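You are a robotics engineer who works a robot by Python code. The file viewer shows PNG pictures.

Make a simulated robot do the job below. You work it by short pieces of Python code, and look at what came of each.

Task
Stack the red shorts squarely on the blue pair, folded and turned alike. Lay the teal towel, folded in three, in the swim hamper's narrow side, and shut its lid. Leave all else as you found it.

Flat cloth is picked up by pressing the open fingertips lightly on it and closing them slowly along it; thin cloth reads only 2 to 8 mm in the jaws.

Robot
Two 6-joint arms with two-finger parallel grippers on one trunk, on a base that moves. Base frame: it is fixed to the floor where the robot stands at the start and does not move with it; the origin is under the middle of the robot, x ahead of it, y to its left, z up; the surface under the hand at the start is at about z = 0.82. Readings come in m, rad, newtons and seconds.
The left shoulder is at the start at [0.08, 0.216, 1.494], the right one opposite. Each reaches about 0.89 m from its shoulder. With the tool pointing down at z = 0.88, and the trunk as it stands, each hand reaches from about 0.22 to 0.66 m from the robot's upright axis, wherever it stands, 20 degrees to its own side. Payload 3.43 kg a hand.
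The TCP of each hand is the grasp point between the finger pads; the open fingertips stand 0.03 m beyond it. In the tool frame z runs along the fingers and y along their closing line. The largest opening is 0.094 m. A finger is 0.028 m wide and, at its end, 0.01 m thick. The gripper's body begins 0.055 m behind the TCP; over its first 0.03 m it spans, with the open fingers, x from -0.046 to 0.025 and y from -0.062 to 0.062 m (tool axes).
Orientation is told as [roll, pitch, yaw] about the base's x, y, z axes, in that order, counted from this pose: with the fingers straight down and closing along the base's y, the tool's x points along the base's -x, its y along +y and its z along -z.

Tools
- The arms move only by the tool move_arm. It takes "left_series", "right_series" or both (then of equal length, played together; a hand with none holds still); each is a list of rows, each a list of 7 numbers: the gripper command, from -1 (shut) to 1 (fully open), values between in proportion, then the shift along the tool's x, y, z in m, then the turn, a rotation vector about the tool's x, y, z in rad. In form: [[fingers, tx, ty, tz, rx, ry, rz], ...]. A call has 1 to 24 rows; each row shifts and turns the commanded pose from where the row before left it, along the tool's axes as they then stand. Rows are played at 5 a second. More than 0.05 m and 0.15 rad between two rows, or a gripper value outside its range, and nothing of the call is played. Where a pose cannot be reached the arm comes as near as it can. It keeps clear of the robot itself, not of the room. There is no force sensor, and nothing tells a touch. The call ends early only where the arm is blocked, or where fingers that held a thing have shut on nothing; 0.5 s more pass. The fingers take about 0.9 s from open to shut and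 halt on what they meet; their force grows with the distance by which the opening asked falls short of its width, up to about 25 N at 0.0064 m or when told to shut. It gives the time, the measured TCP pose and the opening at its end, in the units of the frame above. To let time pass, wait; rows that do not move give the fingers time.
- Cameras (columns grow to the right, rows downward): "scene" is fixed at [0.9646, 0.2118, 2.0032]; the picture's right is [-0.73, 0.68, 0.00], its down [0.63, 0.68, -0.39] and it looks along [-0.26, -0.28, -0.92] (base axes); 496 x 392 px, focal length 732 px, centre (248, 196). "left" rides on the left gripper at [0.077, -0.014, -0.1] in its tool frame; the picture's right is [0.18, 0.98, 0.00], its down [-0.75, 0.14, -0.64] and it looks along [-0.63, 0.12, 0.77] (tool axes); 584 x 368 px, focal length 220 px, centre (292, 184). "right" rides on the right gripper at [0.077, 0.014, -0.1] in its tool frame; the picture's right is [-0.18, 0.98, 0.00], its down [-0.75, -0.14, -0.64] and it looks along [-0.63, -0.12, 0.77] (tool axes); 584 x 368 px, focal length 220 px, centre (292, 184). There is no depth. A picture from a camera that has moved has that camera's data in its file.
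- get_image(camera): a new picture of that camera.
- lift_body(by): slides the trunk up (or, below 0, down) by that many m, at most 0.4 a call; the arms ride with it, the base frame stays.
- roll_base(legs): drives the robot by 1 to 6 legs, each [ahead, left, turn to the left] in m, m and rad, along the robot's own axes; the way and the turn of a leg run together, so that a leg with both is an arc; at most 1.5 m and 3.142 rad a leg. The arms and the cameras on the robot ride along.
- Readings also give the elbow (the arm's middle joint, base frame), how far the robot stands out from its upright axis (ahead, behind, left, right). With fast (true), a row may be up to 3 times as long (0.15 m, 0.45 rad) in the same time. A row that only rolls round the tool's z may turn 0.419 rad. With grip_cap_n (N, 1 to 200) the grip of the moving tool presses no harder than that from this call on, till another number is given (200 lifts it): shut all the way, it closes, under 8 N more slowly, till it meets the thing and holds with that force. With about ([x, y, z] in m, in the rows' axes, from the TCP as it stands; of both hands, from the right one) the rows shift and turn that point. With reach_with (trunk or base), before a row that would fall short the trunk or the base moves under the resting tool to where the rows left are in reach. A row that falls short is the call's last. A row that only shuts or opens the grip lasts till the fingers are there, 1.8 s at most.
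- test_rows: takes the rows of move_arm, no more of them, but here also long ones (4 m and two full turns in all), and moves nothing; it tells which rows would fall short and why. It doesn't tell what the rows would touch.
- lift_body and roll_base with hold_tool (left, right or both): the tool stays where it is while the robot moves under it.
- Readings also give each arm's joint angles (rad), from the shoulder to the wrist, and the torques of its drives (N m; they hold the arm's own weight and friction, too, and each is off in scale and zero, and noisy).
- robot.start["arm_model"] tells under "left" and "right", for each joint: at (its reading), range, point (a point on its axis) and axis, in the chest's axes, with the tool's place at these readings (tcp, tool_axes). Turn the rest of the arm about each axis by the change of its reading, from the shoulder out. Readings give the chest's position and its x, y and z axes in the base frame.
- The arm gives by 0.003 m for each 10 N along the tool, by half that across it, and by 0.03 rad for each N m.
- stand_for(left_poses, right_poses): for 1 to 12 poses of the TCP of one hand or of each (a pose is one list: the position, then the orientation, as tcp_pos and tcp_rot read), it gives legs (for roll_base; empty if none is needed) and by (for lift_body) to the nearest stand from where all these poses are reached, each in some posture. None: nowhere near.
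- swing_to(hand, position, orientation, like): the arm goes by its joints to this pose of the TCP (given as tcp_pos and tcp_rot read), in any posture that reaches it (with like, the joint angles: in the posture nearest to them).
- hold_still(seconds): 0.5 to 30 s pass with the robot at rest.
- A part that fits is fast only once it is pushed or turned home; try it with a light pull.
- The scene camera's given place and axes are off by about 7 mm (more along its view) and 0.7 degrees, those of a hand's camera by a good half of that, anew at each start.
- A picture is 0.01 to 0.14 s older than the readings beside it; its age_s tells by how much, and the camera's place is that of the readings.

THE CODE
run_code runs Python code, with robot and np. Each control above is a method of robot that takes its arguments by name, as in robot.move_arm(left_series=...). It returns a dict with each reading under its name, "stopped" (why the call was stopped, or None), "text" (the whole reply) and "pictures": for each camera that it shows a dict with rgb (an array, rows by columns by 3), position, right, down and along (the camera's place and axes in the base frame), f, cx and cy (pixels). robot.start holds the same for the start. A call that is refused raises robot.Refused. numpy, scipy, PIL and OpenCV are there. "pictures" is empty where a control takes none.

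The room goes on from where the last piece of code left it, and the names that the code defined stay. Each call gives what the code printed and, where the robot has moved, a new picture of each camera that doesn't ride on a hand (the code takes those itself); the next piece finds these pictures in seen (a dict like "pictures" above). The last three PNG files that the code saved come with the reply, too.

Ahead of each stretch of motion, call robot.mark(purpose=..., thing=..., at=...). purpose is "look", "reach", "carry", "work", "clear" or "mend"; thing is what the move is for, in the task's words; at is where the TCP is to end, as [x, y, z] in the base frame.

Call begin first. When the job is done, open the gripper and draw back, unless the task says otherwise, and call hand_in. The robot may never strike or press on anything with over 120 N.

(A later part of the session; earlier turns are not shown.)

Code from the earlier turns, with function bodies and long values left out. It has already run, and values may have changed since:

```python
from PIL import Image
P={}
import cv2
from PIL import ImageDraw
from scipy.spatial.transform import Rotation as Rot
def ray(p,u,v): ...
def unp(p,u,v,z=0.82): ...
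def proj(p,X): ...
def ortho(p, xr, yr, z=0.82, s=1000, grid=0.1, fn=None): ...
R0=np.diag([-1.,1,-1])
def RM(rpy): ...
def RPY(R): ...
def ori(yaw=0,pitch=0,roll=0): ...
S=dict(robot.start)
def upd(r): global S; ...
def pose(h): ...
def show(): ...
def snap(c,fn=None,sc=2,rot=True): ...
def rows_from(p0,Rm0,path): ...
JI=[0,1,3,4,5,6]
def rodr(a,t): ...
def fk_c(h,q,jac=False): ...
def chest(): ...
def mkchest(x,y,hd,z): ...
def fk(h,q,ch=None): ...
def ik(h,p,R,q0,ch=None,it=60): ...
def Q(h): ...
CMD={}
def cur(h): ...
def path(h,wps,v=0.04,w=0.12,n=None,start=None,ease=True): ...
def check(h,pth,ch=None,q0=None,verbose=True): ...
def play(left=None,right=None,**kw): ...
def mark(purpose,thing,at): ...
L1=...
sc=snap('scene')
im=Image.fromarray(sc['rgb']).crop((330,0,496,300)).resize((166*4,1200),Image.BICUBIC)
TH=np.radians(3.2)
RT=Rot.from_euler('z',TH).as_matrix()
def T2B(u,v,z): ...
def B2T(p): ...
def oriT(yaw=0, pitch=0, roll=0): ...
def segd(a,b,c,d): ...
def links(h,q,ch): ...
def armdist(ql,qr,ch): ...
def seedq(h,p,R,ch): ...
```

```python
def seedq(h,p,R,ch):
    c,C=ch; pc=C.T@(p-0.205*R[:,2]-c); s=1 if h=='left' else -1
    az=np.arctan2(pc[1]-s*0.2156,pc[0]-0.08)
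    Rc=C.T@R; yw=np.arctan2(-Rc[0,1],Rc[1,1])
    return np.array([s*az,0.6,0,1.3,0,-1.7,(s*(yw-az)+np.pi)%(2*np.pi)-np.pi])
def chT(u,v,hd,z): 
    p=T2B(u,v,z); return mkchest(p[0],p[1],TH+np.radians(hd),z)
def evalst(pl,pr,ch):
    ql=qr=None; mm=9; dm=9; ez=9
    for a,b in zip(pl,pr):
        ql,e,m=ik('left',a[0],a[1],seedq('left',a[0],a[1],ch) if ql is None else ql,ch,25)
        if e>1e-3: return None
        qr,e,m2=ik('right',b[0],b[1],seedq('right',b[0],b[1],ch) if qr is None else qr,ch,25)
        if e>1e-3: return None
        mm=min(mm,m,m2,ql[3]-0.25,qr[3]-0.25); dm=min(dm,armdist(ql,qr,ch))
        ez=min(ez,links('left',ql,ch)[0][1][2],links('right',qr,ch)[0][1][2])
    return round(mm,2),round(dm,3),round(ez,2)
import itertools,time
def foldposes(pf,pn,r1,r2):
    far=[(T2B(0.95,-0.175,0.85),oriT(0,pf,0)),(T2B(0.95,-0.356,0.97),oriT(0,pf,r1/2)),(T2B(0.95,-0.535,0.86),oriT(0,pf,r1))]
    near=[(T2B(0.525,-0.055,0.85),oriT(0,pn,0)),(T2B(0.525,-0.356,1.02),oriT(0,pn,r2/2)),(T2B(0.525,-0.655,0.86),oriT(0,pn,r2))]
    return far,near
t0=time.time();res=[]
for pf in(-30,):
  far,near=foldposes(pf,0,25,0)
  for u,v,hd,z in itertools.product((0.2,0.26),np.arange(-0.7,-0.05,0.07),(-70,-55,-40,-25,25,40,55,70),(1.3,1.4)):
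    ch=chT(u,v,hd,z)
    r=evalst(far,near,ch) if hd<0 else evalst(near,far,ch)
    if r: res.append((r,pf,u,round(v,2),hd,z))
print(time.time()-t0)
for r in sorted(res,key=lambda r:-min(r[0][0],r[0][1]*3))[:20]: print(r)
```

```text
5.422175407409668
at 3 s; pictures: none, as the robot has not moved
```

```python
def ev1(h,pl,ch):
    q=None;mm=9;qs=[]
    for a in pl:
        q,e,m=ik(h,a[0],a[1],seedq(h,a[0],a[1],ch) if q is None else q,ch,25)
        if e>1e-3: return None
        mm=min(mm,m,q[3]-0.25);qs.append(q)
    return mm,qs
t0=time.time();res=[]
for u,v,hd,z in itertools.product((0.2,0.26),np.arange(-0.7,-0.05,0.08),(-60,-45,-30,-15,0,15,30,45,60),(1.3,1.4,1.49)):
    ch=chT(u,v,hd,z)
    for hf,hn in (('left','right'),('right','left')):
        F=[(pf,ev1(hf,foldposes(pf,0,20,0)[0],ch)) for pf in(-30,-45)]
        F=[f for f in F if f[1]]
        if not F: continue
        N=[(pn,ev1(hn,foldposes(0,pn,0,0)[1],ch)) for pn in(-20,0,20)]
        N=[f for f in N if f[1]]
        for pf,f in F:
            for pn,n_ in N:
                dm=min(armdist(*( (a,b) if hf=='left' else (b,a)),ch) for a,b in zip(f[1],n_[1]))
                res.append((round(min(f[0],n_[0]),2),round(dm,3),hf,pf,pn,u,round(v,2),hd,z))
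print(time.time()-t0,len(res))
for r in sorted(res,key=lambda r:-min(r[0],r[1]*3))[:25]: print([x if isinstance(x,str) else float(x) for x in r])
```

```text
29.57271909713745 18
[0.03, 0.02, 'left', -30.0, -20.0, 0.26, -0.22, -60.0, 1.4]
[0.03, 0.005, 'left', -45.0, -20.0, 0.26, -0.22, -60.0, 1.4]
[0.02, 0.0, 'right', -30.0, -20.0, 0.26, -0.38, 30.0, 1.4]
[0.07, 0.0, 'left', -45.0, -20.0, 0.26, -0.3, -45.0, 1.4]
[0.07, -0.001, 'right', -45.0, -20.0, 0.2, -0.46, 60.0, 1.4]
[0.07, -0.001, 'left', -30.0, -20.0, 0.26, -0.3, -45.0, 1.4]
[0.07, -0.003, 'right', -30.0, -20.0, 0.2, -0.46, 60.0, 1.4]
[0.08, -0.006, 'right', -30.0, -20.0, 0.26, -0.46, 45.0, 1.4]
[0.05, -0.008, 'right', -45.0, -20.0, 0.26, -0.38, 45.0, 1.4]
[0.05, -0.011, 'right', -30.0, -20.0, 0.26, -0.38, 45.0, 1.4]
[0.12, -0.016, 'left', -45.0, -20.0, 0.2, -0.3, -45.0, 1.4]
[0.11, -0.022, 'right', -30.0, -20.0, 0.26, -0.54, 60.0, 1.4]
[0.08, -0.022, 'right', -45.0, -20.0, 0.26, -0.46, 45.0, 1.4]
[0.07, -0.023, 'right', -45.0, -20.0, 0.2, -0.46, 45.0, 1.4]
[0.02, -0.03, 'right', -45.0, -20.0, 0.26, -0.38, 30.0, 1.4]
[0.11, -0.04, 'right', -45.0, -20.0, 0.26, -0.54, 60.0, 1.4]
[0.01, -0.05, 'left', -30.0, -20.0, 0.2, -0.3, -60.0, 1.4]
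[0.01, -0.05, 'left', -45.0, -20.0, 0.2, -0.3, -60.0, 1.4]
at 3 s; pictures: none, as the robot has not moved
```

```python
t0=time.time();res=[]
def fp2(pf,pn):
    far=[(T2B(0.95,-0.175,0.85),oriT(0,pf,0)),(T2B(0.95,-0.25,0.95),oriT(0,pf,0))]
    near=[(T2B(0.525,-0.055,0.85),oriT(0,pn,0)),(T2B(0.525,-0.18,1.0),oriT(0,pn,0))]
    return far,near
for u,v,hd,z in itertools.product((0.16,0.22),np.arange(-0.35,-0.04,0.05),(-60,-45,-30,-15),(1.3,1.35,1.4)):
    ch=chT(u,v,hd,z)
    F=[(pf,ev1('left',fp2(pf,0)[0],ch)) for pf in(-30,-40)]
    F=[f for f in F if f[1]]
    if not F: continue
    N=[(pn,ev1('right',fp2(0,pn)[1],ch)) for pn in(-30,-15,0)]
    N=[f for f in N if f[1]]
    for pf,f in F:
        for pn,n_ in N:
            dm=min(armdist(a,b,ch) for a,b in zip(f[1],n_[1]))
            res.append((round(min(f[0],n_[0]),2),round(dm,3),pf,pn,u,round(v,2),hd,z))
print(time.time()-t0,len(res))
for r in sorted(res,key=lambda r:-min(r[0],r[1]*3))[:30]: print([float(x) for x in r])
```

```text
7.441413879394531 375
[0.25, 0.058, -30.0, -30.0, 0.22, -0.05, -30.0, 1.4]
[0.18, 0.055, -30.0, -30.0, 0.22, -0.1, -15.0, 1.4]
[0.2, 0.043, -30.0, -30.0, 0.16, -0.05, -30.0, 1.35]
[0.22, 0.043, -40.0, -30.0, 0.16, -0.05, -30.0, 1.4]
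[0.25, 0.038, -40.0, -30.0, 0.22, -0.05, -30.0, 1.4]
[0.18, 0.035, -40.0, -30.0, 0.22, -0.1, -15.0, 1.4]
[0.35, 0.03, -30.0, -30.0, 0.16, -0.1, -30.0, 1.4]
[0.37, 0.03, -30.0, -30.0, 0.22, -0.05, -45.0, 1.4]
[0.15, 0.03, -30.0, -30.0, 0.22, -0.05, -30.0, 1.35]
[0.31, 0.028, -30.0, -30.0, 0.22, -0.1, -30.0, 1.4]
[0.08, 0.034, -30.0, -30.0, 0.22, -0.1, -15.0, 1.35]
[0.4, 0.026, -30.0, -30.0, 0.16, -0.05, -45.0, 1.4]
[0.15, 0.024, -40.0, -30.0, 0.16, -0.1, -15.0, 1.35]
[0.25, 0.022, -30.0, -30.0, 0.22, -0.15, -15.0, 1.4]
[0.08, 0.019, -40.0, -15.0, 0.16, -0.05, -30.0, 1.4]
[0.2, 0.016, -40.0, -30.0, 0.16, -0.05, -30.0, 1.35]
[0.13, 0.013, -30.0, -30.0, 0.16, -0.15, -15.0, 1.35]
[0.04, 0.012, -30.0, -15.0, 0.22, -0.05, -30.0, 1.4]
[0.19, 0.011, -30.0, -30.0, 0.16, -0.1, -30.0, 1.35]
[0.4, 0.011, -40.0, -30.0, 0.16, -0.05, -45.0, 1.4]
[0.25, 0.01, -30.0, -30.0, 0.16, -0.05, -45.0, 1.35]
[0.03, 0.011, -30.0, -30.0, 0.16, -0.05, -30.0, 1.3]
[0.31, 0.01, -40.0, -30.0, 0.22, -0.1, -30.0, 1.4]
[0.35, 0.009, -40.0, -30.0, 0.16, -0.1, -30.0, 1.4]
[0.37, 0.007, -40.0, -30.0, 0.22, -0.05, -45.0, 1.4]
[0.15, 0.007, -40.0, -30.0, 0.22, -0.05, -30.0, 1.35]
[0.08, 0.006, -40.0, -30.0, 0.22, -0.1, -15.0, 1.35]
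[0.08, 0.005, -30.0, -15.0, 0.16, -0.1, -30.0, 1.4]
[0.08, 0.005, -30.0, -30.0, 0.22, -0.15, -15.0, 1.35]
[0.15, 0.005, -30.0, -30.0, 0.22, -0.1, -30.0, 1.35]
at 3 s; pictures: none, as the robot has not moved
```

```python
def base_T():
    x,y,h=S['robot x, y, heading']; t=B2T([x,y,0]); return t[0],t[1],np.degrees(h-TH)
def leg_to(u,v,hd,frm=None):
    x,y,h=frm or S['robot x, y, heading']; p=T2B(u,v,0); th=TH+np.radians(hd)-h
    d=Rot.from_euler('z',-h).apply([p[0]-x,p[1]-y,0])[:2]
    if abs(th)>1e-4:
        V=np.array([[np.sin(th),-(1-np.cos(th))],[1-np.cos(th),np.sin(th)]])/th; d=np.linalg.solve(V,d)
    return [float(d[0]),float(d[1]),float(th)]
def roll(legs,**kw):
    r=upd(robot.roll_base(legs=legs,**kw)); CMD.clear(); print('base T',np.round(base_T(),3),r['stopped']); return r
def lift(by,**kw):
    r=upd(robot.lift_body(by=float(by),**kw)); CMD.clear(); print('chest',S['chest position'],r['stopped']); return r
lg=leg_to(0.19,-0.10,-35);print(lg)
mark('reach','red shorts',T2B(0.82,-0.25,1.06))
r=roll([lg]); show(); print(r['text'])
A1=snap('left','l.png'); A2=snap('right','r.png')
```

```text
[0.21536092011866254, -0.02991115423688413, -0.5580147021341968]
base T [  0.186  -0.098 -35.973] None
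left [ 0.8221 -0.2097  1.0643] [  0.    0.  -32.7] gap 0.0941 q [ 0.04  0.5   0.    1.42  0.   -1.92 -0.04] elb [0.554, -0.054, 1.195]
right [ 0.3553 -0.8465  1.251 ] [  0.1 -35.  -83. ] gap 0.0941 q [ 0.55  0.56  0.    1.85 -0.19 -1.82  0.22] elb [0.238, -0.514, 1.207]
t 6.0 base [0.1907, -0.0876, -0.572] chest [0.19, -0.0864, 1.4938] stopped None
time: 6.0
left_tcp_pos: [0.8221, -0.2097, 1.0643]
left_tcp_rot: [0.0, 0.0, -0.571]
left_finger_gap: 0.0941
left_joint angles: [0.044, 0.504, 0.0, 1.417, 0.0, -1.922, -0.044]
left_joint torques: [0.53, 18.45, -0.63, 7.49, 0.17, -0.27, -0.21]
left_elbow: [0.554, -0.054, 1.195]
right_tcp_pos: [0.3553, -0.8465, 1.251]
right_tcp_rot: [0.002, -0.611, -1.449]
right_finger_gap: 0.0941
right_joint angles: [0.553, 0.56, 0.0, 1.848, -0.187, -1.819, 0.22]
right_joint torques: [-1.07, 17.15, -0.2, 6.88, -0.19, 0.78, 0.12]
right_elbow: [0.238, -0.514, 1.207]
trunk travel left (down, up): [-0.825, 0.015]
robot x, y, heading: [0.1907, -0.0876, -0.572]
stands out: [0.64, 0.4, 0.37, 0.61]
chest position: [0.19, -0.0864, 1.4938]
chest axes: [[0.8411, -0.5409, 0.0008], [0.5409, 0.8411, -0.0005], [-0.0004, 0.0008, 1.0]]
at 6 s; pictures: scene, l.png, r.png
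```

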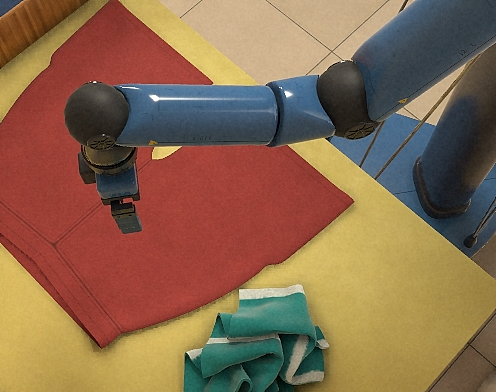

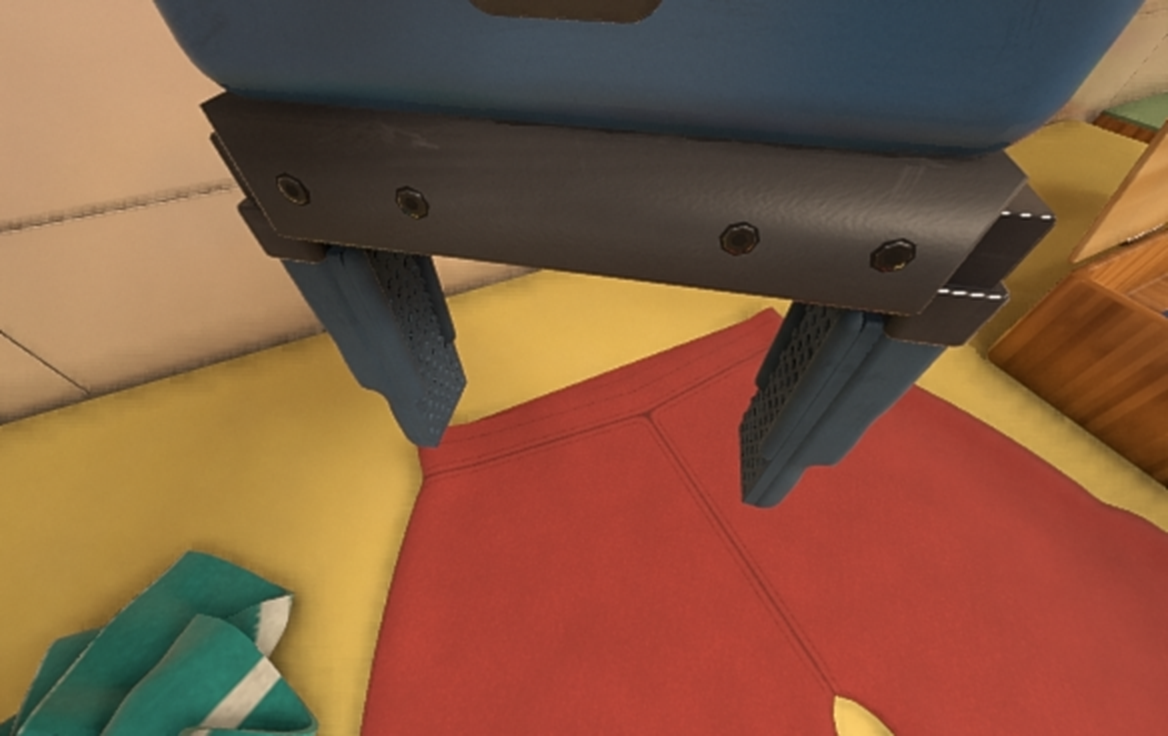

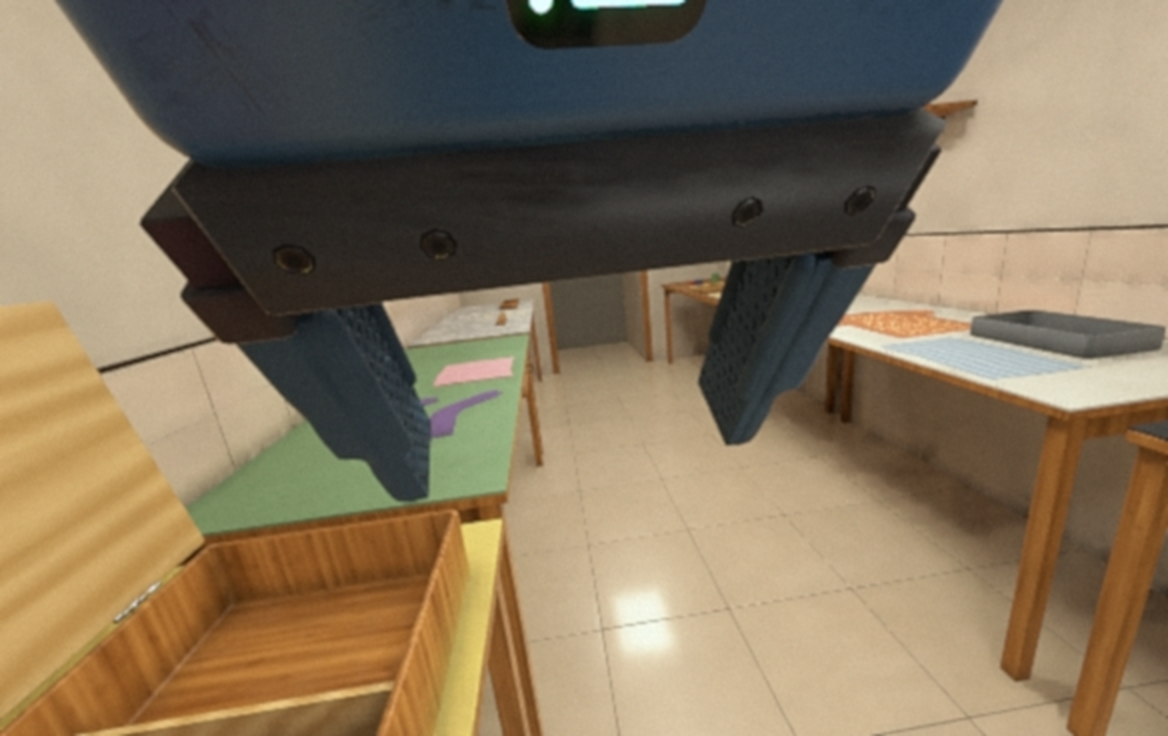

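```python
CAM={}
for h,p0 in (('left',P['left']),('right',P['right'])):
    tp=np.array(robot.start[h+'_tcp_pos']);R=RM(robot.start[h+'_tcp_rot'])
    CAM[h]=dict(o=R.T@(p0['position']-tp),r=R.T@p0['right'],d=R.T@p0['down'],a=R.T@p0['along'])
print(CAM)
def vcam(h,p,R):
    c=CAM[h]; return dict(position=p+R@c['o'],right=R@c['r'],down=R@c['d'],along=R@c['a'],f=220.2,cx=292,cy=184)
blue=np.array([[0.575,-0.70,0.84],[0.845,-0.70,0.84],[0.85,-0.90,0.84],[0.785,-0.92,0.84],[0.785,-1.01,0.84],[0.59,-1.0,0.84]])
print(np.round([B2T(b) for b in blue],3))
ims=[]
for (u,v,z,yw,pt_) in [(0.60,-0.84,1.05,-20,-5),(0.58,-0.84,1.08,-30,-10),(0.62,-0.80,1.08,-60,-5),(0.60,-0.86,1.10,-10,-10)]:
    R=RT@ori(yw,pt_); p=T2B(u,v,z)
    q,e,m=ik('right',p,R,Q('right')); print(u,v,z,yw,np.round(q,2),round(e,3),round(m,2))
    im=A2['rgb'].copy(); uv,_=proj(vcam('right',p,R),blue); cv2.polylines(im,[uv.astype(np.int32)],True,(255,0,0),2); ims.append(im[::-1,::-1])
Image.fromarray(np.vstack([np.hstack(ims[:2]),np.hstack(ims[2:])])).save('c.png')
```

```text
{'left': {'o': array([ 0.0771, -0.0144, -0.0984]), 'r': array([1.840e-01, 9.829e-01, 2.000e-04]), 'd': array([-0.754 ,  0.1413, -0.6415]), 'a': array([-0.6306,  0.1179,  0.7672])}, 'right': {'o': array([ 0.0775,  0.0152, -0.0989]), 'r': array([-1.849e-01,  9.828e-01,  2.000e-04]), 'd': array([-0.7541, -0.1417, -0.6414]), 'a': array([-0.6303, -0.1187,  0.7673])}}
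[[ 0.535 -0.731  0.84 ]
 [ 0.805 -0.746  0.84 ]
 [ 0.798 -0.946  0.84 ]
 [ 0.732 -0.962  0.84 ]
 [ 0.727 -1.052  0.84 ]
 [ 0.533 -1.031  0.84 ]]
0.6 -0.84 1.05 -20 [ 0.21  1.21  0.    0.05  0.04 -1.18 -0.51] 0.051 0.01
0.58 -0.84 1.08 -30 [ 0.24  1.24  0.    0.05  0.06 -1.12 -0.37] 0.012 0.01
0.62 -0.8 1.08 -60 [ 0.13  1.25  0.    0.05 -0.02 -1.21  0.29] 0.026 0.01
0.6 -0.86 1.1 -10 [ 0.25  1.25  0.    0.11  0.11 -1.23 -0.73] 0.04 0.08
at 6 s; pictures: c.png
```

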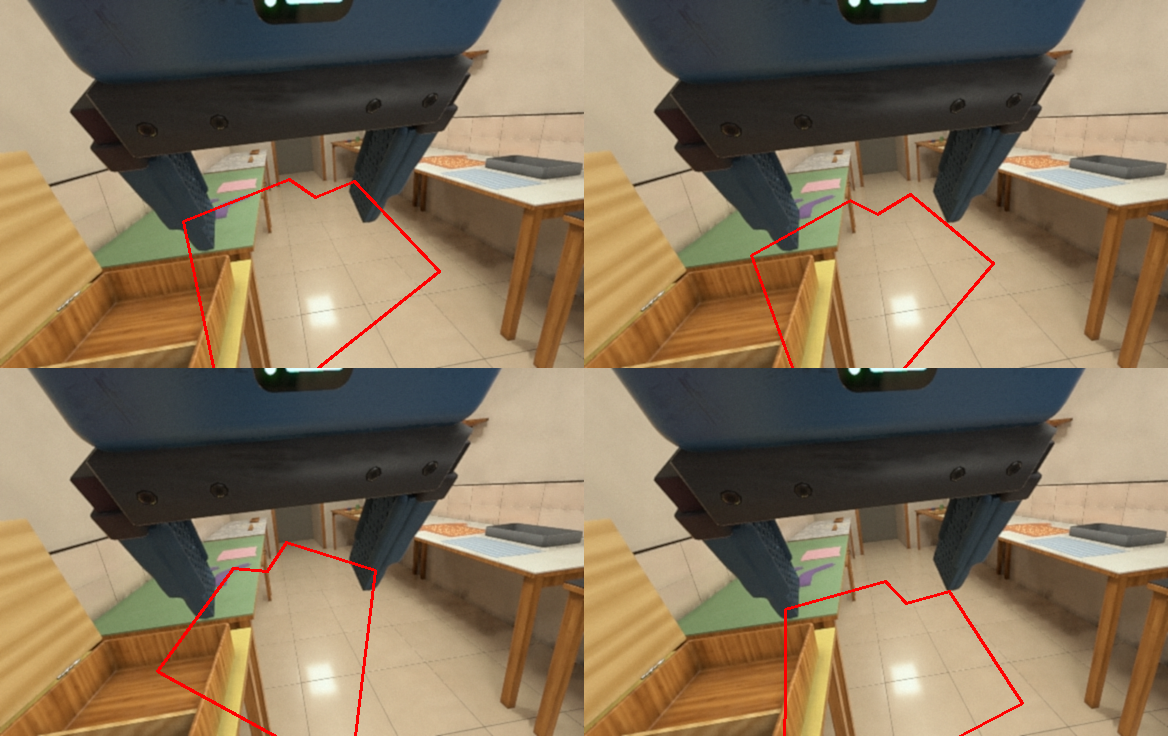

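```python
c,C=chest(); ch2=(c-np.array([0,0,0.094]),C)
ims=[]
for (u,v,z,yw,pt_) in [(0.57,-0.82,1.07,-5,0),(0.56,-0.82,1.08,-10,-3),(0.55,-0.83,1.05,0,-5),(0.58,-0.81,1.08,-10,0)]:
    R=RT@ori(yw,pt_); p=T2B(u,v,z)
    q,e,m=ik('right',p,R,Q('right'),ch2); print(u,v,z,yw,np.round(q,2),round(e,3),round(m,2))
    im=A2['rgb'].copy(); uv,_=proj(vcam('right',p,R),blue); cv2.polylines(im,[uv.astype(np.int32)],True,(255,0,0),2); ims.append(im[::-1,::-1])
Image.fromarray(np.vstack([np.hstack(ims[:2]),np.hstack(ims[2:])])).save('c.png')
tp=T2B(0.57,-0.82,1.07)
mark('look','blue pair',tp)
lift(-0.094)
pt=path('right',[(tp,RT@ori(-5,0),1)])
ok,_=check('right',pt)
if ok:
    play(right=pt); show()
    L2=snap('right','r.png')
    ortho(L2,(0.5,0.95),(-1.15,-0.62),z=0.84,fn='o2.png',s=2000,grid=0.05)
```

```text
0.57 -0.82 1.07 -5 [ 0.22  1.26  0.    0.27  0.   -1.53 -0.76] 0.0 0.23
0.56 -0.82 1.08 -10 [ 0.24  1.09  0.    0.66  0.03 -1.71 -0.68] 0.0 0.3
0.55 -0.83 1.05 0 [ 0.27  1.07  0.    0.6   0.07 -1.62 -0.89] 0.0 0.39
0.58 -0.81 1.08 -10 [ 0.19  1.22  0.    0.39  0.   -1.61 -0.65] 0.0 0.36
chest [0.1909, -0.0879, 1.3998] None
right n 14 min margin (np.float64(0.14), 7) bad [] qend [ 0.22  1.21  0.    0.37  0.   -1.58 -0.76]
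right err mm [ 0.   0.6 -0.3] deg [ 0.1 -0.   0. ] gap 0.0941
left [ 0.8226 -0.2104  0.9697] [  0.    0.  -32.7] gap 0.0941 q [ 0.04  0.5   0.    1.42  0.   -1.92 -0.04] elb [0.554, -0.054, 1.101]
right [ 0.6149 -0.7863  1.0697] [ 0.1  0.  -1.8] gap 0.0941 q [ 0.22  1.2   0.    0.39  0.   -1.6  -0.76] elb [0.39, -0.561, 1.304]
t 10.9 base [0.1908, -0.0877, -0.572] chest [0.191, -0.0877, 1.3998] stopped None
at 11 s; pictures: scene, c.png, r.png, o2.png
```

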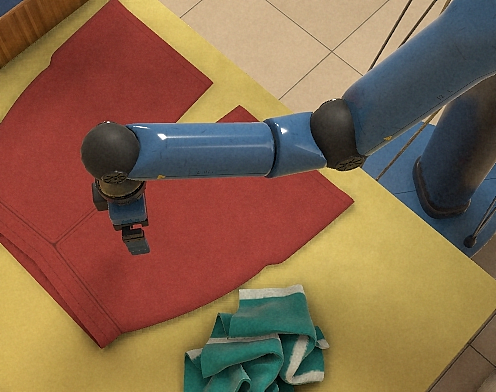

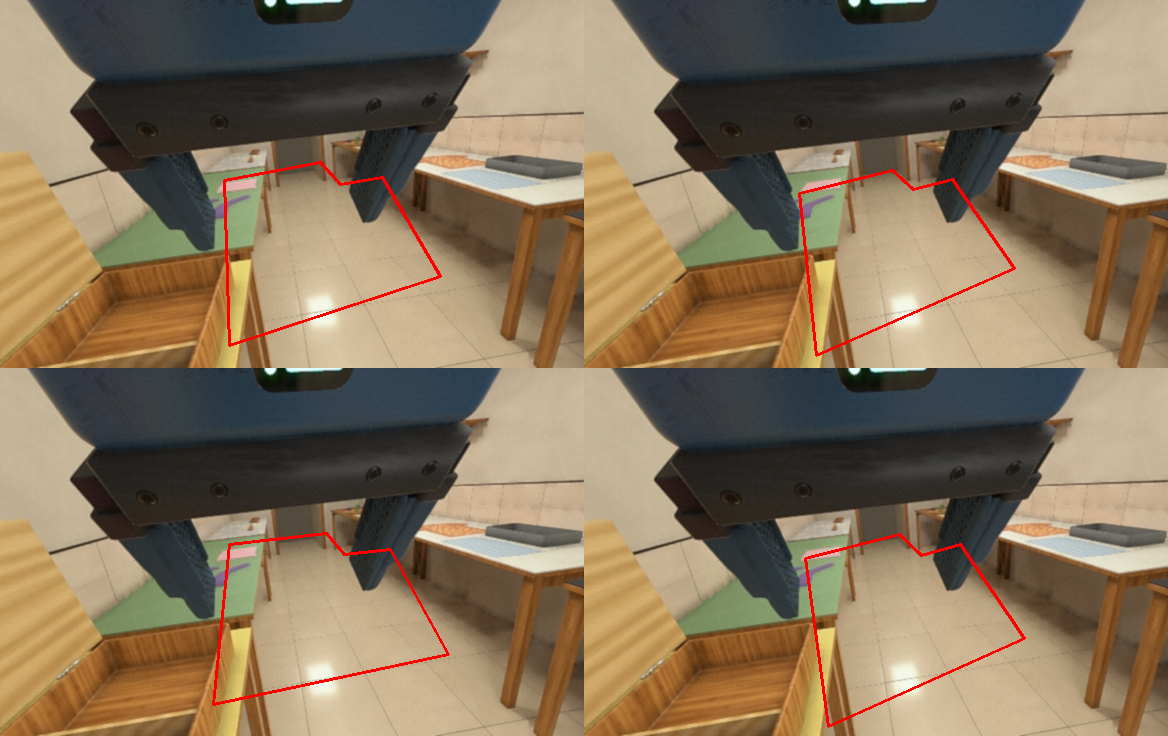

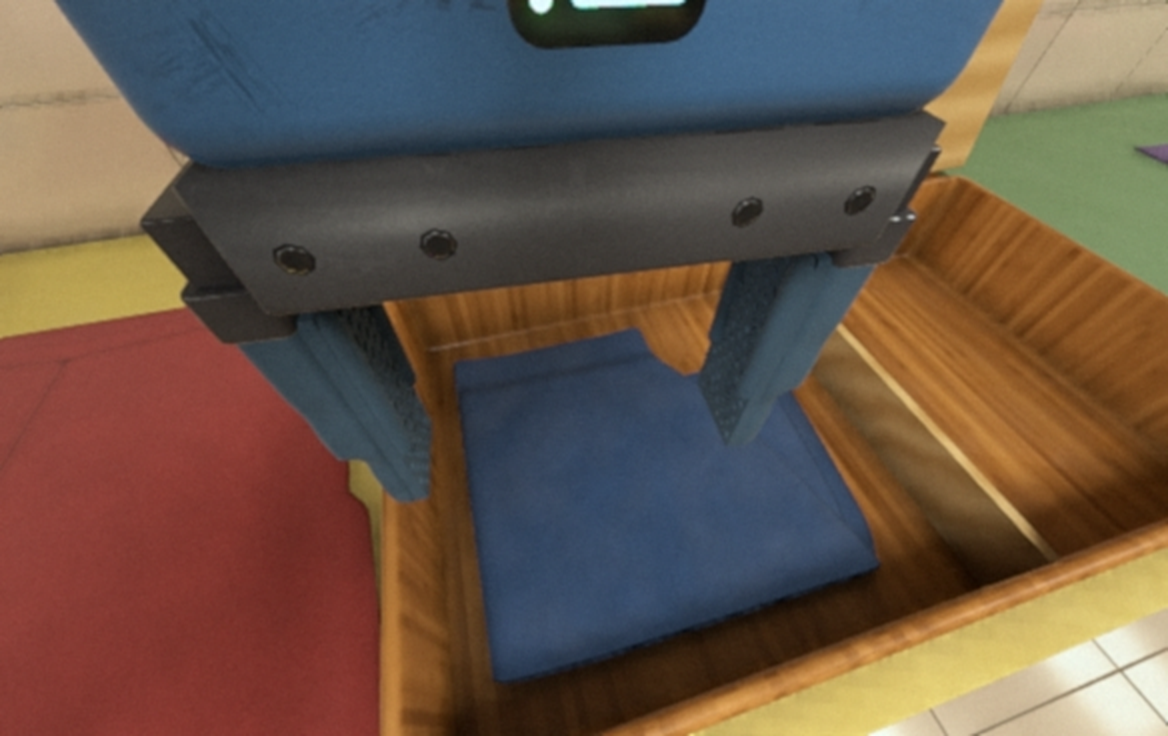

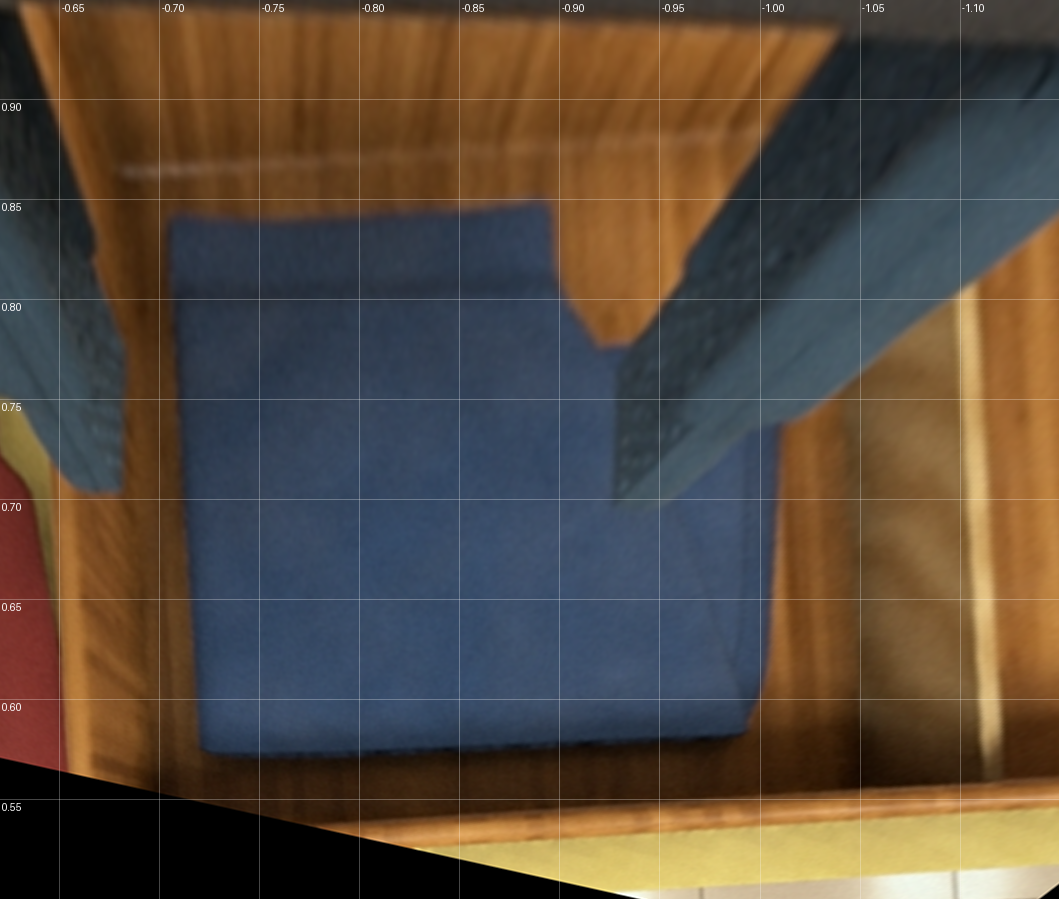

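```python
def snapavg(c,n=8):
    ps=[snap(c) for _ in range(n)]; p=dict(ps[0]); p['f32']=np.mean([q['rgb'].astype(np.float32) for q in ps],0); p['rgb']=np.clip(p['f32'],0,255).round().astype(np.uint8)
    return p
L2=snapavg('right',12)
print(np.abs(L2['f32']-snap('right')['rgb']).mean())
def orthoT(p,ur,vr,z=0.82,s=1000,grid=0.05,fn=None,gain=None,polys=None):
    H=int((ur[1]-ur[0])*s);W=int((vr[1]-vr[0])*s)
    xs=ur[1]-(np.arange(H)+.5)/s; ys=vr[1]-(np.arange(W)+.5)/s
    X=np.stack(list(np.meshgrid(xs,ys,indexing='ij'))+[np.full((H,W),z)],-1)@RT.T
    uv,w=proj(p,X); uv[w<0.01]=-10
    src=p.get('f32',p['rgb']).astype(np.float32)
    im=cv2.remap(src,(uv[...,0]-.5).astype(np.float32),(uv[...,1]-.5).astype(np.float32),cv2.INTER_CUBIC)
    if gain:
        g=im.mean(2,keepdims=True); bl=cv2.GaussianBlur(g,(0,0),s*0.02)[...,None]; im=im+gain*(g-bl)
    im=np.clip(im,0,255).astype(np.uint8)
    if fn:
        I=Image.fromarray(im);d=ImageDraw.Draw(I,'RGBA')
        if grid:
            for x in np.arange(np.ceil(ur[0]/grid)*grid,ur[1],grid):
                r=(ur[1]-x)*s; d.line([(0,r),(W,r)],fill=(255,255,255,50)); d.text((2,r+1),f'{x:.2f}',fill=(255,255,255,255))
            for y in np.arange(np.ceil(vr[0]/grid)*grid,vr[1],grid):
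                c=(vr[1]-y)*s; d.line([(c,0),(c,H)],fill=(255,255,255,50)); d.text((c+2,2),f'{y:.2f}',fill=(255,255,255,255))
        for pl in polys or []:
            d.line([((vr[1]-b)*s,(ur[1]-a)*s) for a,b in list(pl)+[pl[0]]],fill=(0,255,255,255))
        I.save(fn)
    return im
orthoT(L2,(0.48,0.86),(-1.12,-0.68),z=0.84,s=2400,fn='o1.png',gain=4)
g=L2['f32'][::-1,::-1][150:355,215:455]
g=cv2.resize(g,None,fx=5,fy=5,interpolation=cv2.INTER_CUBIC)
b=g[...,2]; Image.fromarray(np.clip((b-45)*3.2,0,255).astype(np.uint8)).save('c.png')
```

```text
6.48571
at 11 s; pictures: o1.png, c.png
```

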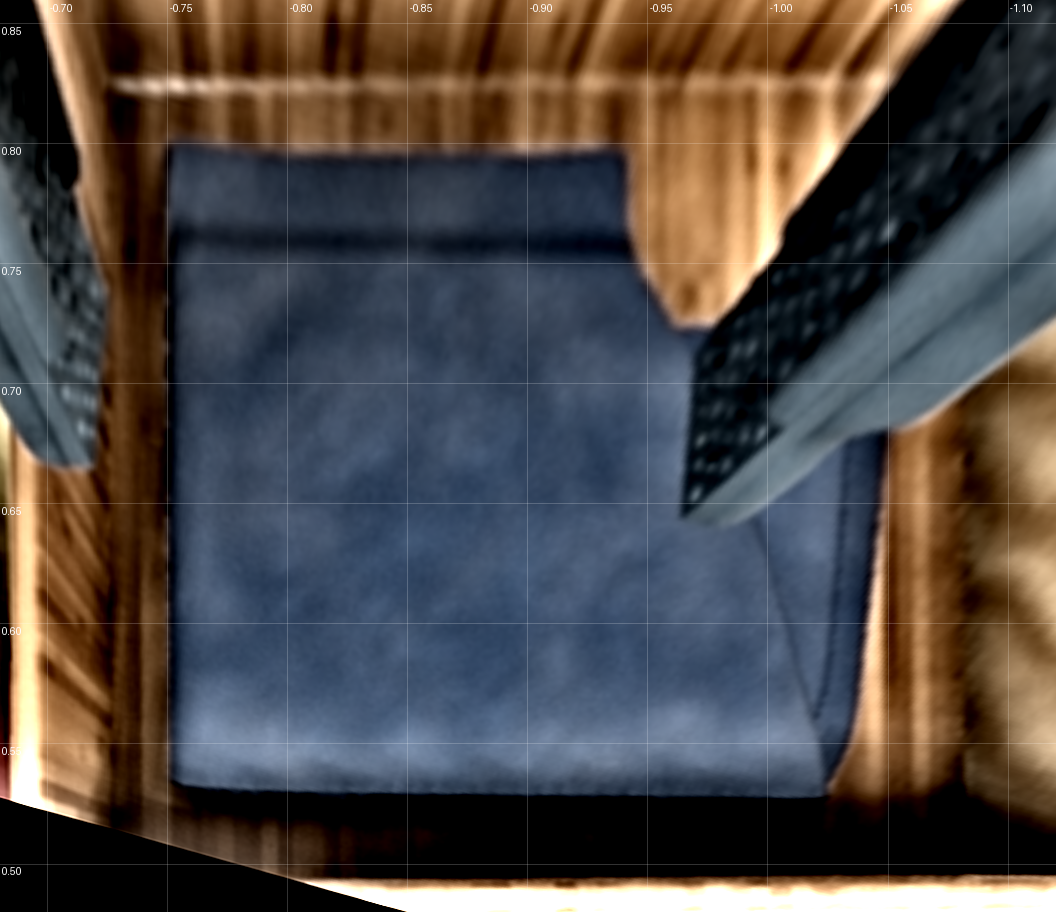

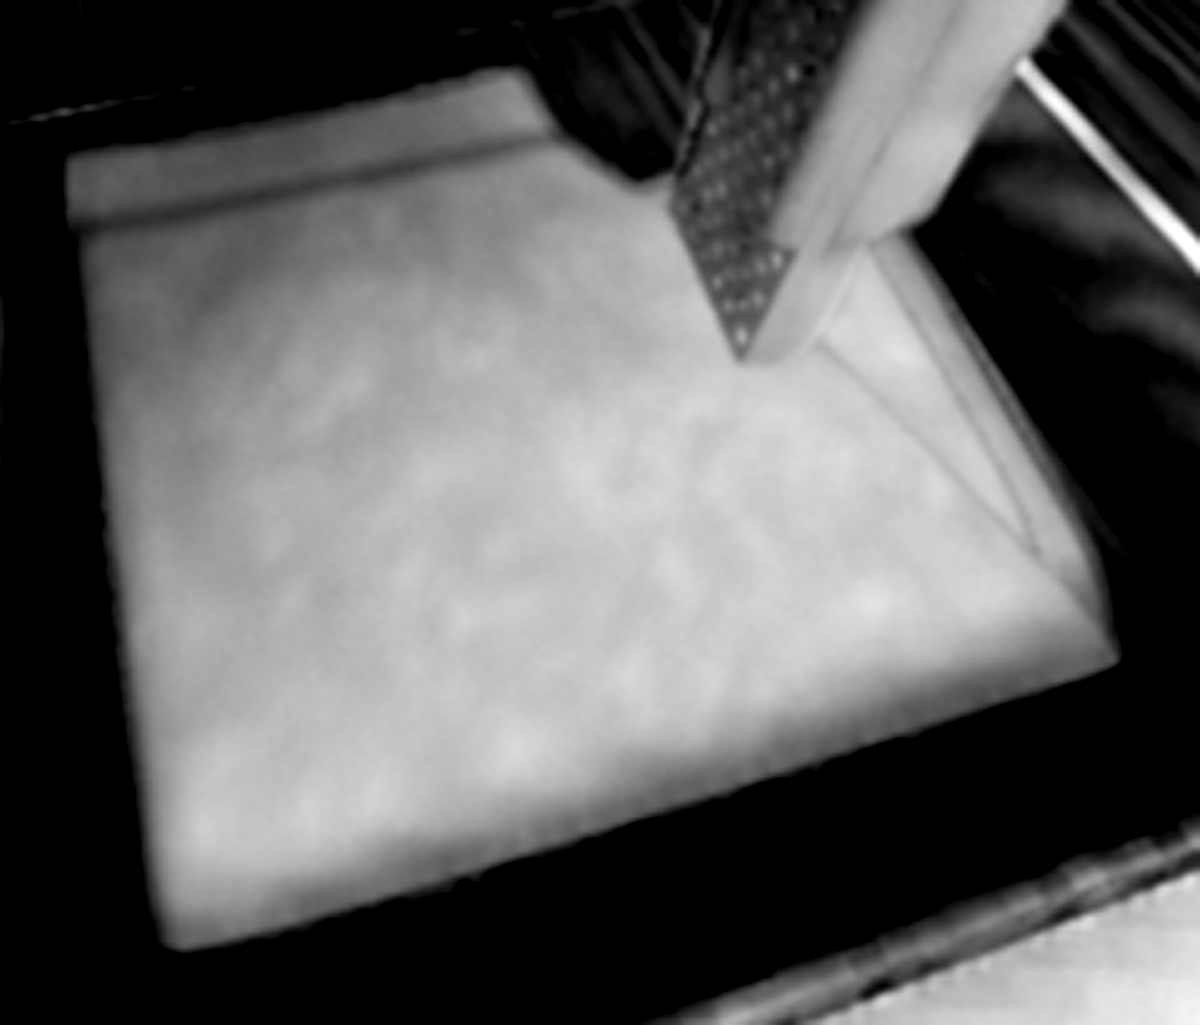

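```python
ZT=0.82
def tip(u,v,z,R): return T2B(u,v,z)-0.03*R[:,2]
def gpts(p,R,gap=0.0):
    bx=[((-0.014,0.014),(-gap/2-0.012,gap/2+0.012),(0.0,0.03)),((-0.014,0.014),(-gap/2-0.022,gap/2+0.022),(-0.055,-0.005)),((-0.046,0.025),(-0.062,0.062),(-0.085,-0.055)),((-0.055,0.045),(-0.062,0.062),(-0.14,-0.085)),((0.04,0.1),(-0.04,0.04),(-0.125,-0.08)),((-0.05,0.05),(-0.05,0.05),(-0.25,-0.14))]
    X=np.vstack([np.array(list(itertools.product(*[np.linspace(a,b,5) for a,b in B]))) for B in bx])
    return (p+X@R.T)@RT
def boxd(X,lo,hi):
    d=np.maximum(np.array(lo)-X,X-np.array(hi)); return (np.linalg.norm(np.maximum(d,0),axis=1)+np.minimum(d.max(1),0)).min()
HB=dict(u0=0.485,u1=0.84,v0=-0.71,v1=-1.34,zt=0.93,vd=-1.09)
def hamd(X):
    H=HB;w=0.012
    return min(boxd(X,(H['u0'],H['v0']-w,0.8),(H['u1'],H['v0'],H['zt'])),boxd(X,(H['u0'],H['v1'],0.8),(H['u0']+w,H['v0'],H['zt'])),boxd(X,(H['u1']-w,H['v1'],0.8),(H['u1']+0.02,H['v0'],1.3)),boxd(X,(H['u0'],H['v1'],0.8),(H['u1'],H['v1']+w,H['zt'])),boxd(X,(H['u0'],H['vd']-0.006,0.8),(H['u1'],H['vd']+0.003,0.9)))
VC=-0.356
def foldpose(a,u,r,pitch,rollend,k=0.94):
    t=a/180; R=oriT(0,pitch,rollend*min(1,t*1.3))
    rr=r-0.012*t
    return tip(u,VC+rr*np.cos(np.radians(a)),ZT+0.004+0.012*t+k*rr*np.sin(np.radians(a)),R),R
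def tryfold(ch,angs,pf,pn,rf,rn):
    ql=qr=None
    for a in angs:
        F=foldpose(a,0.955,0.141,pf,rf);N=foldpose(a,0.52,0.266,pn,rn)
        ql,e,m=ik('left',*F,seedq('left',*F,ch) if ql is None else ql,ch)
        qr,e2,m2=ik('right',*N,seedq('right',*N,ch) if qr is None else qr,ch)
        print(a,'L',round(e,3),round(m,2),np.round(ql[JI],2),'R',round(e2,3),round(m2,2),np.round(qr[JI],2),'d',round(armdist(ql,qr,ch),3),'ham',round(hamd(gpts(*N)),3))
print(oriT(0,0,20)[:,2])
tryfold(chest(),range(0,181,20),-30,-35,30,30)
print()
tryfold(chT(0.2,-0.3,-36,1.4),range(60,181,20),-30,-35,30,30)
```

```text
[-0.01909208  0.34148685 -0.93969262]
0 L 0.0 0.9 [ 0.14  0.52  0.93 -0.28 -1.    0.59] R 0.0 0.52 [-1.35 -0.02  1.65 -0.42 -1.17  0.8 ] d 0.076 ham 0.558
20 L 0.0 0.84 [ 0.1   0.53  1.05 -0.34 -1.17  0.58] R 0.0 0.59 [-1.27 -0.06  1.96 -0.31 -1.36  0.65] d 0.032 ham 0.538
40 L 0.0 0.71 [ 0.03  0.6   1.05 -0.41 -1.3   0.59] R 0.0 0.34 [-1.11 -0.08  2.22 -0.16 -1.53  0.49] d 0.017 ham 0.498
60 L 0.0 0.65 [-0.04  0.72  0.92 -0.49 -1.36  0.64] R 0.0 0.16 [-0.82 -0.07  2.41  0.07 -1.69  0.3 ] d 0.038 ham 0.44
80 L 0.0 0.53 [-0.12  0.92  0.57 -0.58 -1.31  0.76] R 0.0 0.12 [-0.44 -0.02  2.45  0.36 -1.83  0.12] d 0.092 ham 0.369
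100 L 0.043 0.0 [-0.18  1.19  0.03 -0.65 -1.17  0.94] R 0.0 0.1 [-0.1   0.07  2.33  0.62 -1.91 -0.05] d 0.163 ham 0.288
120 L 0.101 0.0 [-0.24  1.18  0.03 -0.65 -1.24  0.95] R 0.0 0.1 [ 0.14  0.15  2.09  0.77 -1.9  -0.23] d 0.189 ham 0.201
140 L 0.157 0.0 [-0.28  1.16  0.03 -0.64 -1.3   0.96] R 0.0 0.17 [ 0.27  0.22  1.78  0.82 -1.84 -0.43] d 0.203 ham 0.112
160 L 0.193 0.0 [-0.3   1.13  0.03 -0.62 -1.28  0.98] R 0.0 0.3 [ 0.33  0.28  1.47  0.79 -1.71 -0.66] d 0.229 ham 0.031
180 L 0.22 0.0 [-0.3   1.09  0.03 -0.61 -1.24  0.99] R 0.0 0.49 [ 0.35  0.34  1.14  0.78 -1.52 -0.87] d 0.26 ham -0.006

60 L 0.0 0.56 [ 0.28  0.36  1.53 -0.36 -1.45  0.25] R 0.0 0.31 [-1.42  0.15  2.14 -0.29 -1.7   0.74] d -0.069 ham 0.44
80 L 0.0 0.5 [ 0.17  0.43  1.46 -0.47 -1.51  0.32] R 0.0 0.19 [-1.18  0.05  2.38 -0.1  -1.75  0.6 ] d -0.019 ham 0.369
100 L 0.0 0.49 [ 0.06  0.52  1.3  -0.57 -1.52  0.4 ] R 0.0 0.09 [-0.82 -0.06  2.48  0.19 -1.73  0.41] d 0.045 ham 0.288
120 L 0.0 0.52 [-0.02  0.62  1.05 -0.65 -1.48  0.52] R 0.0 0.15 [-0.44 -0.14  2.42  0.48 -1.68  0.16] d 0.1 ham 0.201
140 L 0.0 0.63 [-0.09  0.78  0.66 -0.73 -1.38  0.69] R 0.0 0.35 [-0.15 -0.15  2.22  0.68 -1.63 -0.11] d 0.165 ham 0.112
160 L 0.019 0.03 [-0.11  1.02  0.06 -0.79 -1.13  0.96] R 0.0 0.48 [-0.02 -0.14  1.98  0.73 -1.53 -0.35] d 0.231 ham 0.031
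180 L 0.051 0.03 [-0.12  0.97  0.06 -0.78 -1.09  0.98] R 0.0 0.64 [ 0.01 -0.13  1.71  0.76 -1.36 -0.55] d 0.252 ham -0.006
at 11 s; pictures: none, as the robot has not moved
```

```python
def fposeF(a):
    t=a/180; R=oriT(0,-30-10*np.sin(np.radians(min(a,90))),np.interp(a,[0,100,170,180],[0,0,28,28])); rr=0.141-0.012*t
    return tip(0.955,VC+rr*np.cos(np.radians(a)),ZT+0.004+0.012*t+0.94*rr*np.sin(np.radians(a)),R),R
def fposeN(a):
    t=a/180; R=oriT(0,np.interp(a,[0,60,180],[-30,-45,-38]),np.interp(a,[0,70,180],[0,20,20])); rr=0.266-0.012*t
    return tip(0.52,VC+rr*np.cos(np.radians(a)),ZT+0.004+0.012*t+0.94*rr*np.sin(np.radians(a)),R),R
def tryfold(ch,angs,vb=True):
    ql=qr=None;w=[9,9,0]
    for a in angs:
        F=fposeF(a);N=fposeN(a)
        ql,e,m=ik('left',*F,seedq('left',*F,ch) if ql is None else ql,ch)
        qr,e2,m2=ik('right',*N,seedq('right',*N,ch) if qr is None else qr,ch)
        d=armdist(ql,qr,ch); w=[min(w[0],m,m2,ql[3]-0.25),min(w[1],d),max(w[2],e,e2)]
        if vb: print(a,'L',round(e,3),round(m,2),np.round(ql[JI],2),'R',round(e2,3),round(m2,2),np.round(qr[JI],2),'d',round(d,3),'ham',round(hamd(gpts(*N)),3))
    return w
tryfold(chest(),range(0,121,15))
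res=[]
for u,v,hd in itertools.product((0.18,0.21,0.24),np.arange(-0.45,-0.2,0.04),(-50,-43,-36,-29,-22,-15)):
    w=tryfold(chT(u,v,hd,1.4),(105,130,155,180),False)
    if w[2]<1e-3: res.append((round(w[0],2),round(w[1],3),u,round(v,2),hd))
for r in sorted(res,key=lambda r:-min(r[0],r[1]*3))[:10]: print([float(x) for x in r])
```

```text
0 L 0.0 0.9 [ 0.14  0.52  0.93 -0.28 -1.    0.59] R 0.0 0.55 [-1.32  0.01  1.64 -0.34 -1.25  0.73] d 0.058 ham 0.558
15 L 0.0 0.93 [ 0.12  0.48  1.09 -0.3  -1.08  0.58] R 0.0 0.58 [-1.28 -0.05  1.89 -0.3  -1.33  0.68] d 0.026 ham 0.543
30 L 0.0 0.87 [ 0.09  0.47  1.19 -0.33 -1.14  0.6 ] R 0.0 0.46 [-1.2  -0.11  2.11 -0.24 -1.37  0.6 ] d 0.007 ham 0.517
45 L 0.0 0.83 [ 0.04  0.49  1.22 -0.37 -1.18  0.63] R 0.0 0.27 [-1.06 -0.17  2.3  -0.12 -1.39  0.49] d 0.011 ham 0.481
60 L 0.0 0.81 [-0.01  0.53  1.21 -0.41 -1.2   0.68] R 0.0 0.13 [-0.82 -0.21  2.43  0.07 -1.39  0.34] d 0.043 ham 0.436
75 L 0.0 0.81 [-0.06  0.59  1.13 -0.45 -1.19  0.74] R 0.0 0.08 [-0.51 -0.17  2.48  0.33 -1.54  0.15] d 0.086 ham 0.384
90 L 0.0 0.84 [-0.11  0.68  1.   -0.49 -1.17  0.81] R 0.0 0.11 [-0.24 -0.09  2.45  0.51 -1.68 -0.  ] d 0.126 ham 0.328
105 L 0.0 0.71 [-0.16  0.8   0.75 -0.56 -1.1   0.91] R 0.0 0.22 [-0.03 -0.01  2.34  0.64 -1.75 -0.15] d 0.159 ham 0.268
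120 L 0.021 0.11 [-0.21  1.09  0.15 -0.72 -0.94  1.12] R 0.0 0.24 [ 0.13  0.06  2.18  0.71 -1.76 -0.3 ] d 0.191 ham 0.206
[0.24, 0.063, 0.18, -0.29, -50.0]
[0.16, 0.071, 0.21, -0.29, -50.0]
[0.19, 0.051, 0.18, -0.33, -43.0]
[0.14, 0.098, 0.21, -0.25, -50.0]
[0.17, 0.043, 0.21, -0.33, -50.0]
[0.16, 0.037, 0.18, -0.37, -36.0]
[0.11, 0.058, 0.21, -0.33, -43.0]
[0.26, 0.035, 0.18, -0.33, -50.0]
[0.09, 0.043, 0.21, -0.37, -36.0]
[0.09, 0.085, 0.21, -0.29, -43.0]
at 11 s; pictures: none, as the robot has not moved
```

```python
def G(w): return float(np.clip(w/0.094*2-1,-1,1))
def both(wl,wr,**kw):
    n=max(len(path('left',wl,**kw)),len(path('right',wr,**kw)))
    return path('left',wl,n=n,**kw),path('right',wr,n=n,**kw)
def check2(pl,pr,ch=None):
    ch=ch or chest(); ql,qr=Q('left'),Q('right'); n=max(len(pl),len(pr)); dm=9;hm=9
    o1,_=check('left',pl,ch);o2,_=check('right',pr,ch)
    for i in range(n):
        a=pl[min(i,len(pl)-1)];b=pr[min(i,len(pr)-1)]
        ql,_,_=ik('left',a[0],a[1],ql,ch);qr,_,_=ik('right',b[0],b[1],qr,ch); dm=min(dm,armdist(ql,qr,ch))
        hm=min(hm,hamd(gpts(a[0],a[1],(a[2]+1)*0.047)),hamd(gpts(b[0],b[1],(b[2]+1)*0.047)))
    print('arm dist',round(dm,3),'hamper',round(hm,3)); return o1 and o2
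def test(pl=None,pr=None):
    a={}
    n=max(len(pl or []),len(pr or []))
    idx=np.unique(np.linspace(0,n-1,min(n,24)).round().astype(int))
    for h,p in(('left',pl),('right',pr)):
        if p: a[h+'_series']=rows_from(*cur(h)[:2],[p[min(i,len(p)-1)] for i in idx])
    r=robot.test_rows(**a); print(r['text']); return r
V={'L0':P['left'],'R0':P['right'],'L1':L1,'A1':A1,'A2':A2,'L2':L2}
V['A3']=snapavg('left',4)
R30=oriT(0,-30,0)
wl=[(tip(0.945,-0.19,ZT+0.07,R30),R30,G(0.05))]
wr=[(T2B(0.52,-0.60,1.03),oriT(-5,-15,0),0.7),(T2B(0.50,-0.3,0.95),oriT(0,-28,0),0.3),(tip(0.51,-0.065,ZT+0.07,R30),R30,G(0.05))]
pr=path('right',wr,v=0.043); pl=path('left',wl,n=14)
ok=check2(pl,pr); r=test(pl,pr)
if ok and 'short' not in r['text']:
    mark('reach','red shorts',pr[-1][0])
    play(pl,pr); show()
    V['A4']=snapavg('left',4);V['A5']=snapavg('right',4)
    for k,f in(('A4','l.png'),('A5','r.png')): Image.fromarray(V[k]['rgb'][::-1,::-1]).resize((1168,736),Image.LANCZOS).save(f)
```

```text
left n 14 min margin (np.float64(0.11), 0) bad [] qend [ 0.17  0.42  0.    1.3  -0.23 -1.25  0.48]
right n 20 min margin (np.float64(0.01), 4) bad [] qend [-1.39  0.05  0.    1.81 -0.35 -1.47  0.73]
arm dist 0.005 hamper 0.077
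right hand would fall short: row 17, 18, 19, 20 (row 17: the arm would meet the robot's body; short by 0.033 m and 0.0 rad; no clear posture reaches the last pose from here; it does with the base -0.141 m ahead and 0.141 to the left; with reach_with the robot looks for a place from which the rows are in reach)
at 11 s; pictures: scene
```

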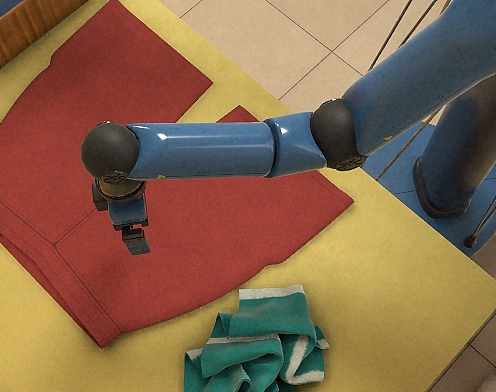

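```python
def tocur(ch,p,R):
    c,C=ch;c0,C0=chest(); return c0+C0@C.T@(p-c),C0@C.T@R
def test_at(ch,pl=None,pr=None):
    f=lambda P_:[(*tocur(ch,a[0],a[1]),1.0) for a in P_] if P_ else None
    return test(f(pl),f(pr))
for pn in (-20,-10,0):
    Rn=oriT(0,pn,0)
    wr=[(T2B(0.52,-0.60,1.0),oriT(-5,-15,0),0.7),(T2B(0.50,-0.3,0.92),oriT(0,-20,0),0.3),(tip(0.52,-0.065,ZT+0.04,Rn),Rn,G(0.05)),(tip(0.52,-0.065,ZT,Rn),Rn,G(0.05))]
    pr=path('right',wr,v=0.043); print(pn); check2(pl,pr); test(pl,pr)
```

```text
-20
left n 14 min margin (np.float64(0.11), 0) bad [] qend [ 0.17  0.42  0.    1.3  -0.23 -1.25  0.48]
right n 23 min margin (np.float64(0.08), 4) bad [] qend [-1.31  0.14  0.    1.53 -0.22 -1.4   0.69]
arm dist -0.026 hamper 0.055
right hand would fall short: row 18, 19, 20, 21, 22 (row 18: the arm would meet the robot's body; short by 0.018 m and 0.0 rad; no clear posture reaches the last pose from here; it does with the base 0.0 m ahead and 0.2 to the left; with reach_with the robot looks for a place from which the rows are in reach)
-10
left n 14 min margin (np.float64(0.11), 0) bad [] qend [ 0.17  0.42  0.    1.3  -0.23 -1.25  0.48]
right n 23 min margin (np.float64(0.08), 4) bad [] qend [-1.25  0.23  0.    1.45 -0.1  -1.53  0.62]
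arm dist -0.06 hamper 0.055
right hand would fall short: row 18, 19, 20, 21, 22 (row 18: the arm would meet the robot's body; short by 0.017 m and 0.017 rad; no clear posture reaches the last pose from here; it does with the base 0.0 m ahead and 0.2 to the left; with reach_with the robot looks for a place from which the rows are in reach)
0
left n 14 min margin (np.float64(0.11), 0) bad [] qend [ 0.17  0.42  0.    1.3  -0.23 -1.25  0.48]
right n 23 min margin (np.float64(0.08), 4) bad [] qend [-1.2   0.33  0.    1.32  0.   -1.64  0.57]
arm dist -0.093 hamper 0.055
right hand would fall short: row 18, 19, 20, 21 (row 18: the arm would meet the robot's body; short by 0.026 m and 0.035 rad; no clear posture reaches the last pose from here; it does with the base 0.0 m ahead and 0.2 to the left; it does with the tool turned by [0.524, 0.035, 0.0] rad about the base axes; with reach_with the robot looks for a place from which the rows are in reach)
at 11 s; pictures: scene
```

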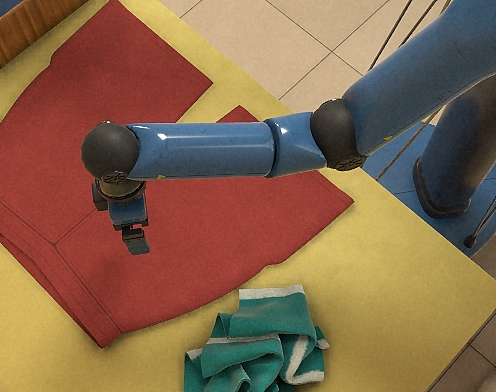

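```python
def short(r): 
    t=r['text']; return t[:170] if 'short' in t else 'OK'
import io,contextlib
def quiet(f,*a,**k):
    with contextlib.redirect_stdout(io.StringIO()): return f(*a,**k)
c,C=chest()
away=[(c+C@np.array([0.5,0.5,-0.45]),C@R0,1)]*4
for pn in (-45,-30,-15,0):
    Rn=oriT(0,pn,0)
    wr=[(T2B(0.52,-0.60,1.0),oriT(-5,-15,0),0.7),(T2B(0.50,-0.3,0.92),oriT(0,-20,0),0.3),(tip(0.52,-0.065,ZT+0.04,Rn),Rn,G(0.05)),(tip(0.52,-0.065,ZT,Rn),Rn,G(0.05))]
    print(pn,short(quiet(test,away,wr)))
```

```text
-45 right hand would fall short: row 3, 4 (row 3: the arm would meet the robot's body; short by 0.132 m and 0.244 rad; no clear posture reaches the last pose from here; it do
-30 right hand would fall short: row 3, 4 (row 3: the arm would meet the robot's body; short by 0.126 m and 0.087 rad; no clear posture reaches the last pose from here; it do
-15 right hand would fall short: row 3, 4 (row 3: the arm would meet the robot's body; short by 0.113 m and 0.035 rad; no clear posture reaches the last pose from here; it do
0 right hand would fall short: row 3, 4 (row 3: the arm would meet the robot's body; short by 0.122 m and 0.175 rad; no clear posture reaches the last pose from here; it do
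at 11 s; pictures: scene
```

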